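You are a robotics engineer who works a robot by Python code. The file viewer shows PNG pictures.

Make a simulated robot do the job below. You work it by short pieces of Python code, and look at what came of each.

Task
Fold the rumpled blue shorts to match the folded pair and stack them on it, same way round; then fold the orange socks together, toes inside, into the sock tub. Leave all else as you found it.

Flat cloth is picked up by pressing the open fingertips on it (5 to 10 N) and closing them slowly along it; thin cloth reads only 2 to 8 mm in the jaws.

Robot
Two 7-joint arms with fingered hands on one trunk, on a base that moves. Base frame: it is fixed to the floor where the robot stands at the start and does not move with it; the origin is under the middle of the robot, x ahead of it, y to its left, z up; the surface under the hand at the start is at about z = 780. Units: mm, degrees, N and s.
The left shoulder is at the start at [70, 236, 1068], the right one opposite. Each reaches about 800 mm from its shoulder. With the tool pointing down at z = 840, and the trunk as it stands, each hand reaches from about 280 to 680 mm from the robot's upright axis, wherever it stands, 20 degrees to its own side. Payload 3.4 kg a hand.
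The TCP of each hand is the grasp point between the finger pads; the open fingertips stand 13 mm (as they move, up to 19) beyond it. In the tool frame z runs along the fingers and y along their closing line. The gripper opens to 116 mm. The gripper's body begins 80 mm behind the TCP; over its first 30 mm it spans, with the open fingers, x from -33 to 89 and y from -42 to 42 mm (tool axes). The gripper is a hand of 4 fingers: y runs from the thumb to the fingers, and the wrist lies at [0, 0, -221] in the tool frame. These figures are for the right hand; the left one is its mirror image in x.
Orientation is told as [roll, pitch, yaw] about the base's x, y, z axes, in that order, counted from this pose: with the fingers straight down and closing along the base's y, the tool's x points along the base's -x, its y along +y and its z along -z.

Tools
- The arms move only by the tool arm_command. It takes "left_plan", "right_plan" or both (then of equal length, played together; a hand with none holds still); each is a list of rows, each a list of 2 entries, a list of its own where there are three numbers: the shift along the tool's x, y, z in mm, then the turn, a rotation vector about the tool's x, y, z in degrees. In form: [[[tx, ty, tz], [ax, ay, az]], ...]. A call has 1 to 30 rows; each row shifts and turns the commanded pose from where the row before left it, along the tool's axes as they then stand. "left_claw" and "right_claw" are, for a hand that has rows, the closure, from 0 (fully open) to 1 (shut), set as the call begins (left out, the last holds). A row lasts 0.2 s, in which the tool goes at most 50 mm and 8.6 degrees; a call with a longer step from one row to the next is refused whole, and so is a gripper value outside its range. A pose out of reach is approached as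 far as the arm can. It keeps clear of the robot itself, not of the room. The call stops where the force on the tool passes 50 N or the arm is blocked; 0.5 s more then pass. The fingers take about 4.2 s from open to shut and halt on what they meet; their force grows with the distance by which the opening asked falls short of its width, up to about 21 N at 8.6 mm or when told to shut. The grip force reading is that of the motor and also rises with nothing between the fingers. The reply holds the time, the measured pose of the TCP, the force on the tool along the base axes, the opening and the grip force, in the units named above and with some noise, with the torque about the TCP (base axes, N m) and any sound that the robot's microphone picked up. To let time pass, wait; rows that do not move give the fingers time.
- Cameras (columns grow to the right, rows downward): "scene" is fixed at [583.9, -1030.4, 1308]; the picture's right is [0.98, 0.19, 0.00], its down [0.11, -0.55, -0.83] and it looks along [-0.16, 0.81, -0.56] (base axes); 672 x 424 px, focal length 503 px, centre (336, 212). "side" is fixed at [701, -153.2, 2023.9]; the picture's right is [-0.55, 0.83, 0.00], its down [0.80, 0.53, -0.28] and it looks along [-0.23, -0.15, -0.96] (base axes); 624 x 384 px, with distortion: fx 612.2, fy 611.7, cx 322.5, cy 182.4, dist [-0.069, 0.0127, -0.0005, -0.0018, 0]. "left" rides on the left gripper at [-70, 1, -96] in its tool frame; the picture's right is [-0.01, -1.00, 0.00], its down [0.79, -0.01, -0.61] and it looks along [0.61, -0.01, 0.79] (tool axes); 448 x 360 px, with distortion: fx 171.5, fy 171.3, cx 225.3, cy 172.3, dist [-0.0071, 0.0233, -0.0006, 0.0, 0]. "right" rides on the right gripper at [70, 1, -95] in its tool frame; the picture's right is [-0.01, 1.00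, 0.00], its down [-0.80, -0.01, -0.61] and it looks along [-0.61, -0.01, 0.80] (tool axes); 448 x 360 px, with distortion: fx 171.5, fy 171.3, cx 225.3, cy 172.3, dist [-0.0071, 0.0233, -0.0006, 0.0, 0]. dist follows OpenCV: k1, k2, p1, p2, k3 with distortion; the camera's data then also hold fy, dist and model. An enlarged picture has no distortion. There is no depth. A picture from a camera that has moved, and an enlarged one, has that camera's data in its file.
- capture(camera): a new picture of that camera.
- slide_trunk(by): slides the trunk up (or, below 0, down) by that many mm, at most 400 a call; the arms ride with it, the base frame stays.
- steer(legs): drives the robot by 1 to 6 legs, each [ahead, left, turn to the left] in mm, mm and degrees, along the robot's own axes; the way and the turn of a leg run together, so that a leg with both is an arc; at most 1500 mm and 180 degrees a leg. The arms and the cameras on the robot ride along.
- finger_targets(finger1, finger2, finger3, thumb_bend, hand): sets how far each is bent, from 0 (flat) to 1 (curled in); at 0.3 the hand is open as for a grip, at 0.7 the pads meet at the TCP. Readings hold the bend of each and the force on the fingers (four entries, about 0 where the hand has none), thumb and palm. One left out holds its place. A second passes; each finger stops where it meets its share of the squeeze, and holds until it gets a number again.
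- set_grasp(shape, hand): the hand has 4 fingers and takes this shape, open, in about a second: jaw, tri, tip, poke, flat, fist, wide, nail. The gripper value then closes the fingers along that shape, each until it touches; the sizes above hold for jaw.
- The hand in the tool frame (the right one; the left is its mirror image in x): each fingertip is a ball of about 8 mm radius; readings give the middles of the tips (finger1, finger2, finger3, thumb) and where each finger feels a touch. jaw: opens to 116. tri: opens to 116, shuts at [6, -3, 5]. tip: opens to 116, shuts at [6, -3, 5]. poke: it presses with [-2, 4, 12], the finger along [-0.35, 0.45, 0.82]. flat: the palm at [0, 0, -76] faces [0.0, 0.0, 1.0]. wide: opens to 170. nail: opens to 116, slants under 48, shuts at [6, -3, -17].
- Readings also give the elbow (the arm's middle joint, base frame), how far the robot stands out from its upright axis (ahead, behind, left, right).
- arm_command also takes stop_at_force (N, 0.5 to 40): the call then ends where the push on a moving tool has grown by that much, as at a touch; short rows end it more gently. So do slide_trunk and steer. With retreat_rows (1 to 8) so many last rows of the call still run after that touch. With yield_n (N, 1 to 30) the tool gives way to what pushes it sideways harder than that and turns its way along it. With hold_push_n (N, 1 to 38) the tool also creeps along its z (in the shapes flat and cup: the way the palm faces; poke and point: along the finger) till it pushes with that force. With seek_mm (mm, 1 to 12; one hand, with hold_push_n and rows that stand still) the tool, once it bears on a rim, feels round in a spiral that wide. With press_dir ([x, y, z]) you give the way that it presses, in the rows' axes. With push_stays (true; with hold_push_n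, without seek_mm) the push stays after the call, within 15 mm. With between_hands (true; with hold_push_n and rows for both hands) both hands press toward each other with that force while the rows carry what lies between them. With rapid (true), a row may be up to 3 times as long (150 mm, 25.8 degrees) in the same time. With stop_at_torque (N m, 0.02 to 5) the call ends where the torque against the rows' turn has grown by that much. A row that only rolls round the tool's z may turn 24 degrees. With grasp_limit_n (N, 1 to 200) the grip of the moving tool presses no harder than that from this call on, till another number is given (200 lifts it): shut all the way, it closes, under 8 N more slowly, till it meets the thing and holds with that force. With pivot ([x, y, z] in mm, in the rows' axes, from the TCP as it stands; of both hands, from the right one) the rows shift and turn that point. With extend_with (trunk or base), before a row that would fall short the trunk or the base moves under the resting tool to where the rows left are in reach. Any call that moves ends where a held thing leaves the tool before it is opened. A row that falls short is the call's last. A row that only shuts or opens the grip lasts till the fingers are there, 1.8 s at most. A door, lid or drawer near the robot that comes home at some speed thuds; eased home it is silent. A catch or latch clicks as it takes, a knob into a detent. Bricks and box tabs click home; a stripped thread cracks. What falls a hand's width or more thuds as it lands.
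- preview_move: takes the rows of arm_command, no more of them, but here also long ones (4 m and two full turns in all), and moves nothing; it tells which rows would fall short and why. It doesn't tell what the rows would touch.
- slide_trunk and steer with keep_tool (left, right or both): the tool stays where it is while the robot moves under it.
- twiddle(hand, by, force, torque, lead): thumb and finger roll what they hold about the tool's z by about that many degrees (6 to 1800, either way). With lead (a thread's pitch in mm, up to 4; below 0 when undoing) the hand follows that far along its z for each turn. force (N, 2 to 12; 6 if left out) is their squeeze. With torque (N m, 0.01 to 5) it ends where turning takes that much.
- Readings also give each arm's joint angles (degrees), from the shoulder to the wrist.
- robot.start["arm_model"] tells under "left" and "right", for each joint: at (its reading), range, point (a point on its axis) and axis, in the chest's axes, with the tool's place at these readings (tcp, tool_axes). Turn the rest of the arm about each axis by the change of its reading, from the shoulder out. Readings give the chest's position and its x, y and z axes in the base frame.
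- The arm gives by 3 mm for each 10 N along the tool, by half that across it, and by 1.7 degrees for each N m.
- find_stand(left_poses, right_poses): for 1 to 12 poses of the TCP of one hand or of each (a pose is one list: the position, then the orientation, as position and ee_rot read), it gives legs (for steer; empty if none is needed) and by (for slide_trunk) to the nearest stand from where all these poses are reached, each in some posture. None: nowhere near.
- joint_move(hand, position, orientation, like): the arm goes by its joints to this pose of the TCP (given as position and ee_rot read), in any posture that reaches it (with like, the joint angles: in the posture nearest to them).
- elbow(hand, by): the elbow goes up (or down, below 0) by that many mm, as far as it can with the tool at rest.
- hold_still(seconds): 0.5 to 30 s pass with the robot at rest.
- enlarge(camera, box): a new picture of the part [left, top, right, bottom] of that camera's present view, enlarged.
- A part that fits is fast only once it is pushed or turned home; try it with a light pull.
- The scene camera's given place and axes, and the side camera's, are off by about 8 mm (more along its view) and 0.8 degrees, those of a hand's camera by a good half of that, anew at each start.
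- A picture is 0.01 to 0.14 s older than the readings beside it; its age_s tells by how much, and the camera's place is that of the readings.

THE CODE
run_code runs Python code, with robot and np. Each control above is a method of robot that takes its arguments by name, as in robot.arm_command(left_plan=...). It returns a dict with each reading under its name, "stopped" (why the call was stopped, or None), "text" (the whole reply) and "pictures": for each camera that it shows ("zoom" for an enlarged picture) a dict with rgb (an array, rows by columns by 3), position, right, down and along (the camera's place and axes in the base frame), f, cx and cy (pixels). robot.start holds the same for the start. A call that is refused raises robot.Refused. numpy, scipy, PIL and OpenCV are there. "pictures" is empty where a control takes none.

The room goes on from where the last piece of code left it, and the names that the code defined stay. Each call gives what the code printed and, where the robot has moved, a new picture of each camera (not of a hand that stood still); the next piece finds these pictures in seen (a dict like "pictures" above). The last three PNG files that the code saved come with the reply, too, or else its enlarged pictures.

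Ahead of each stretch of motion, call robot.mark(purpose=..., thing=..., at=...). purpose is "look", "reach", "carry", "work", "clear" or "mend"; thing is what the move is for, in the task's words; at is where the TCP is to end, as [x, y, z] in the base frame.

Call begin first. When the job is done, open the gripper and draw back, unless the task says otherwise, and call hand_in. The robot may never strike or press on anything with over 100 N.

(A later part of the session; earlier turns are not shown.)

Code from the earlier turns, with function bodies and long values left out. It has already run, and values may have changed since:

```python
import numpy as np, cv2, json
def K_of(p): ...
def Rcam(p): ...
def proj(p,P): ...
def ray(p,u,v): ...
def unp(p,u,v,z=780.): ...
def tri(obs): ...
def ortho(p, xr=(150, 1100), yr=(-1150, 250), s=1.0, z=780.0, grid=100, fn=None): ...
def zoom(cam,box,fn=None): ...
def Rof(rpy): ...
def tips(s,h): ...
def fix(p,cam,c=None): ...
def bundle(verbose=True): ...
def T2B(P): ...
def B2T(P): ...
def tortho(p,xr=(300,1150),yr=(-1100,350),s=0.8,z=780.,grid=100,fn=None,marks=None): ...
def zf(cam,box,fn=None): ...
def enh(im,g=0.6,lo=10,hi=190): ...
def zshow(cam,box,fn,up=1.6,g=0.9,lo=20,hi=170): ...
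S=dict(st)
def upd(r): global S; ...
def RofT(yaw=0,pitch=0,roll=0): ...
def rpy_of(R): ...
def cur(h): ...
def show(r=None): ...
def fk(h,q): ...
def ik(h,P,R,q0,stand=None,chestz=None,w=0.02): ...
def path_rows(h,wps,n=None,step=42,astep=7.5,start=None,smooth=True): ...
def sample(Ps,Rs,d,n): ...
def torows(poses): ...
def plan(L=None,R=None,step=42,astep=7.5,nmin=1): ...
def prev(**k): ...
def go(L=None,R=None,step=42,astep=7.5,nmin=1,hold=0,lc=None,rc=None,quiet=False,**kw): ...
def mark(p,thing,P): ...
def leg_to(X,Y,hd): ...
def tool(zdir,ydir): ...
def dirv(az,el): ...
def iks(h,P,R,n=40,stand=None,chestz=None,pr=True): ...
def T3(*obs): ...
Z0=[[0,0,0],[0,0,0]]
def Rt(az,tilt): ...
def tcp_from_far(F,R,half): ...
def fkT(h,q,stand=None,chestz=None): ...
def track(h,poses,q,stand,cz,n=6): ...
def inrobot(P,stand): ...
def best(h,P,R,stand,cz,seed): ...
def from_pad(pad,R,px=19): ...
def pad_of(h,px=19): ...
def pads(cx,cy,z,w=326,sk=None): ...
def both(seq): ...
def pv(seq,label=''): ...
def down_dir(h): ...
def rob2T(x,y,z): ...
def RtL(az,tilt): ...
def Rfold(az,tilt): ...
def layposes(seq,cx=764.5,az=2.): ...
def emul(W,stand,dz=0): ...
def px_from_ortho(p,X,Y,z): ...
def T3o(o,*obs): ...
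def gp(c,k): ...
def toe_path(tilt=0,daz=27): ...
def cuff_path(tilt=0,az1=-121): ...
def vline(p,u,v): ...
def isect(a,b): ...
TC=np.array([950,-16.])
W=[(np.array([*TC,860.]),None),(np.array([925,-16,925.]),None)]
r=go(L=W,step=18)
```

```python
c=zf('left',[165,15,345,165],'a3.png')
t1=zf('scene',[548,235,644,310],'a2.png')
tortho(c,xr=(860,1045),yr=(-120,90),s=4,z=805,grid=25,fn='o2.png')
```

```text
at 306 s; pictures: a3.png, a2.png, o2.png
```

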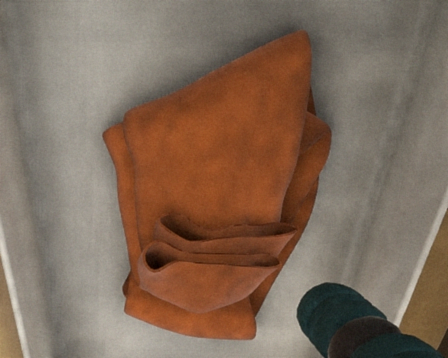

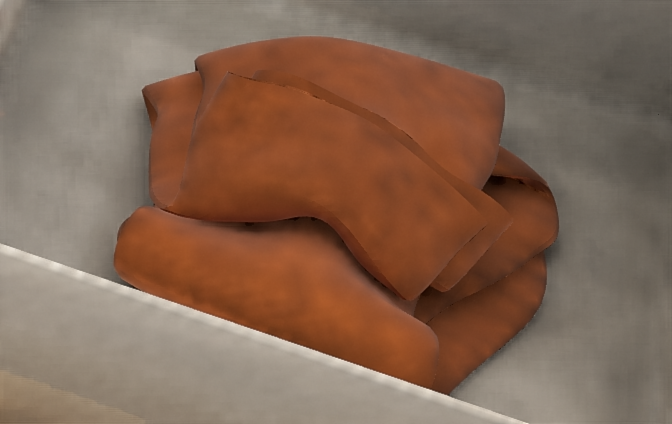

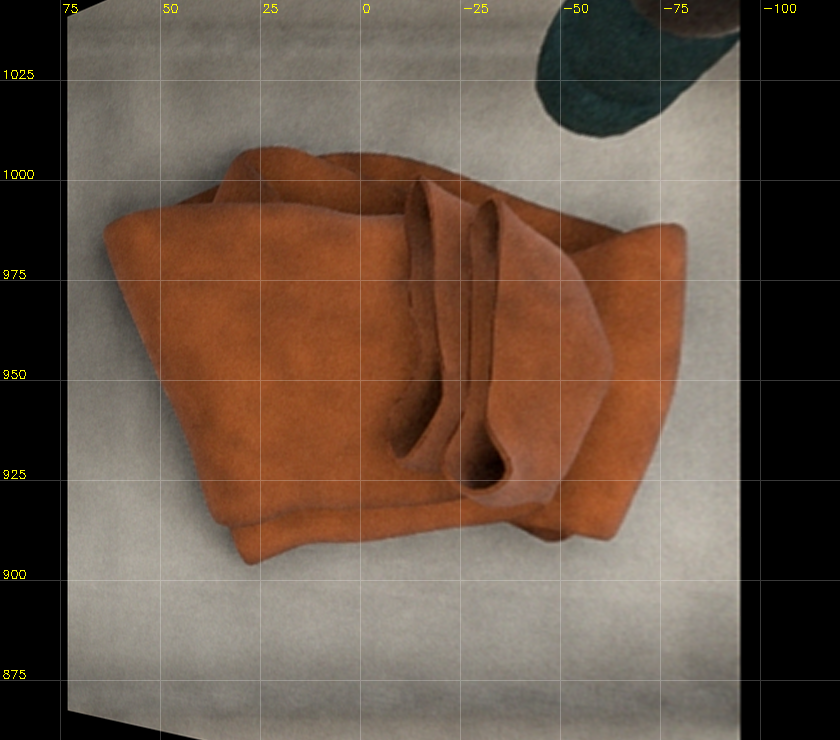

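```python
T3((t1,484,228,1),(c,280,262,1))   # B cuff outer corner
T3((t1,512,222,1),(c,297,228,1))   # A cuff outer corner
T3((t1,229,74,1),(c,140,262,1))    # B cuff inner corner
T3((t1,325,220,1),(c,200,313,1))   # U-turn middle
T3((t1,503,85,1),(c,308,35,1))     # G outer corner
T3((t1,197,58,1),(c,126,113,1))    # G inner corner
T3((t1,143,90,1),(c,104,134,1))
s1=zf('side',[0,0,190,117],'a0.png')
```

```text
[991.9 -29.  813.1] [[5.7, 0.5], [-2.5, -0.0]]
[999.  -13.5 807. ] [[6.1, 0.4], [-2.8, 0.1]]
[921.2 -22.  830.9] [[-1.3, -0.3], [0.8, 0.1]]
[953.4 -56.  818.5] [[-2.0, -0.3], [0.9, 0.1]]
[990.8  62.9 799. ] [[1.4, 0.2], [-0.8, 0.1]]
[913.5  35.2 795.3] [[3.6, 1.5], [-2.2, -0.0]]
[902.2  25.6 785.3] [[2.1, 1.0], [-1.2, -0.0]]
at 306 s; pictures: a0.png
```

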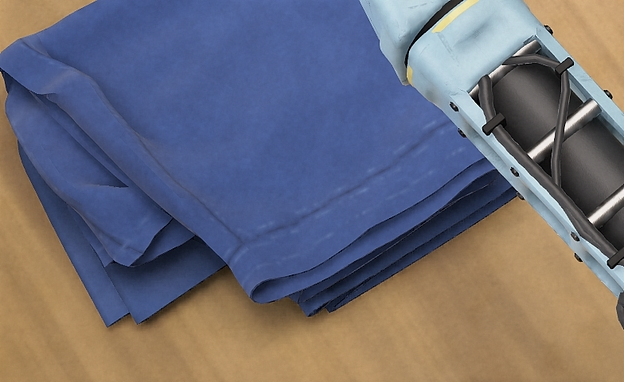

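```python
WLf=[(np.array([850,0,950.]),None),(np.array([720,40,960.]),None)]
PRn=B2T(cur('right')[0])
r1=prev(L=WLf,step=25)
if 'short' not in r1['text']:
    mark('clear','sock tub',WLf[-1][0])
    pl=plan(WLf,None,20,7.5,14)
    n=len(pl['left_plan'])
    r=upd(robot.arm_command(left_plan=pl['left_plan'],right_plan=[Z0]*n,left_claw=0.0,right_claw=0.0));show(r)
    t2=zf('side',[95,295,255,384],'a3.png')
    t1=zf('scene',[500,185,672,360],'a2.png')
```

```text
9 rows: every row is in reach
left fingertips at the last pose, as now bent (base frame): [[648.0, -186.0, 956.0], [633.0, -221.0, 954.0], [727.0, -256.0, 954.0], [740.0, -222.0, 954.0]]
t 310.6 robot T [ 342. -192.] 0.3 chest z 1164.0
left T [719.8  40.5 960.2] rpyT [ 0.1 -0.1 90. ] F [-0.2 -0.6 -0.2] w 115.2 gf 0.1 ff [0.1, 0.1, 0.0, 0.1, 0.0, 0.1] q [90.3, 67.1, -86.6, 127.9, -87.7, 92.9, 60.7] el [ 544.  289. 1167.]
right T [ 608.8 -287.3  933.6] rpyT [  0.2   0.1 -75. ] F [0.1 0.4 0.6] w 115.9 gf 0.0 ff [0.0, 0.0, 0.0, 0.0, 0.1, 0.0] q [112.1, 40.7, -110.3, 144.0, 95.2, -73.3, 84.8] el [ 627. -581. 1239.]
at 311 s; pictures: scene, right, left, side, a3.png, a2.png
```

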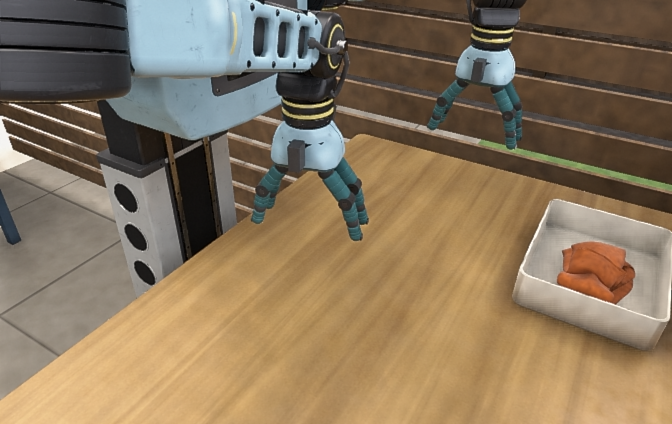

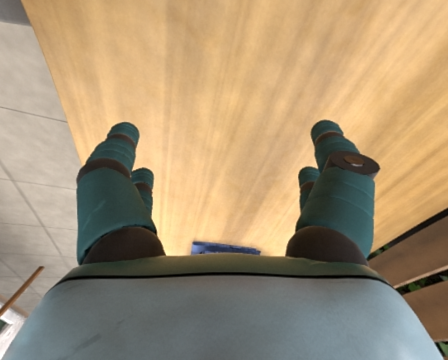

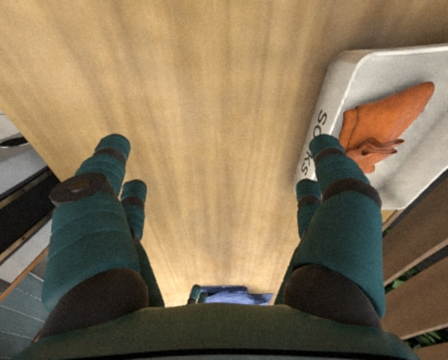

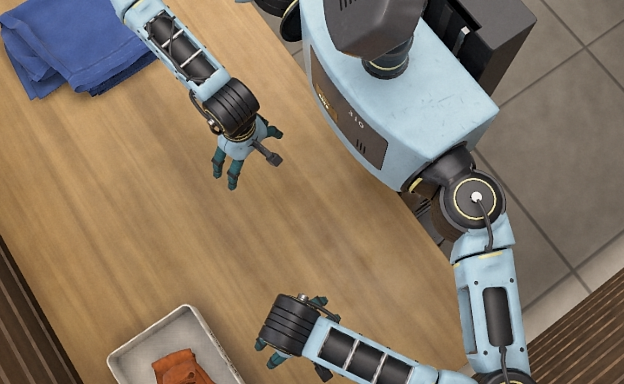

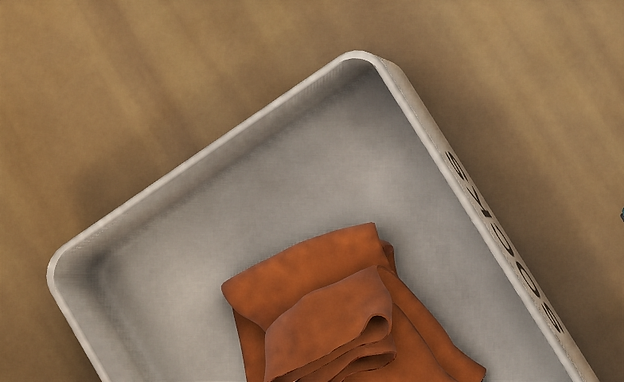

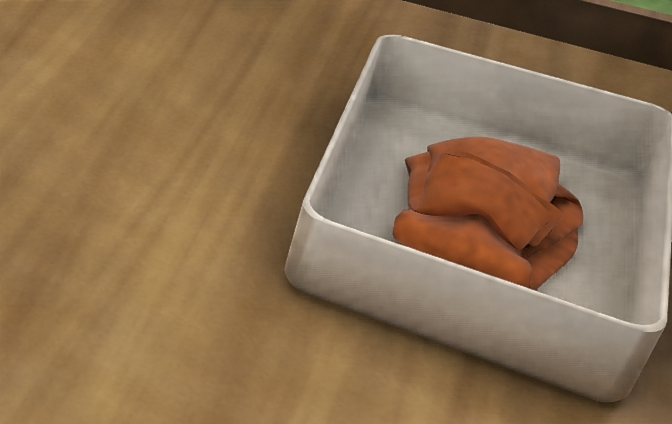

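Request:
hand_in()

```text
Handed in.
```

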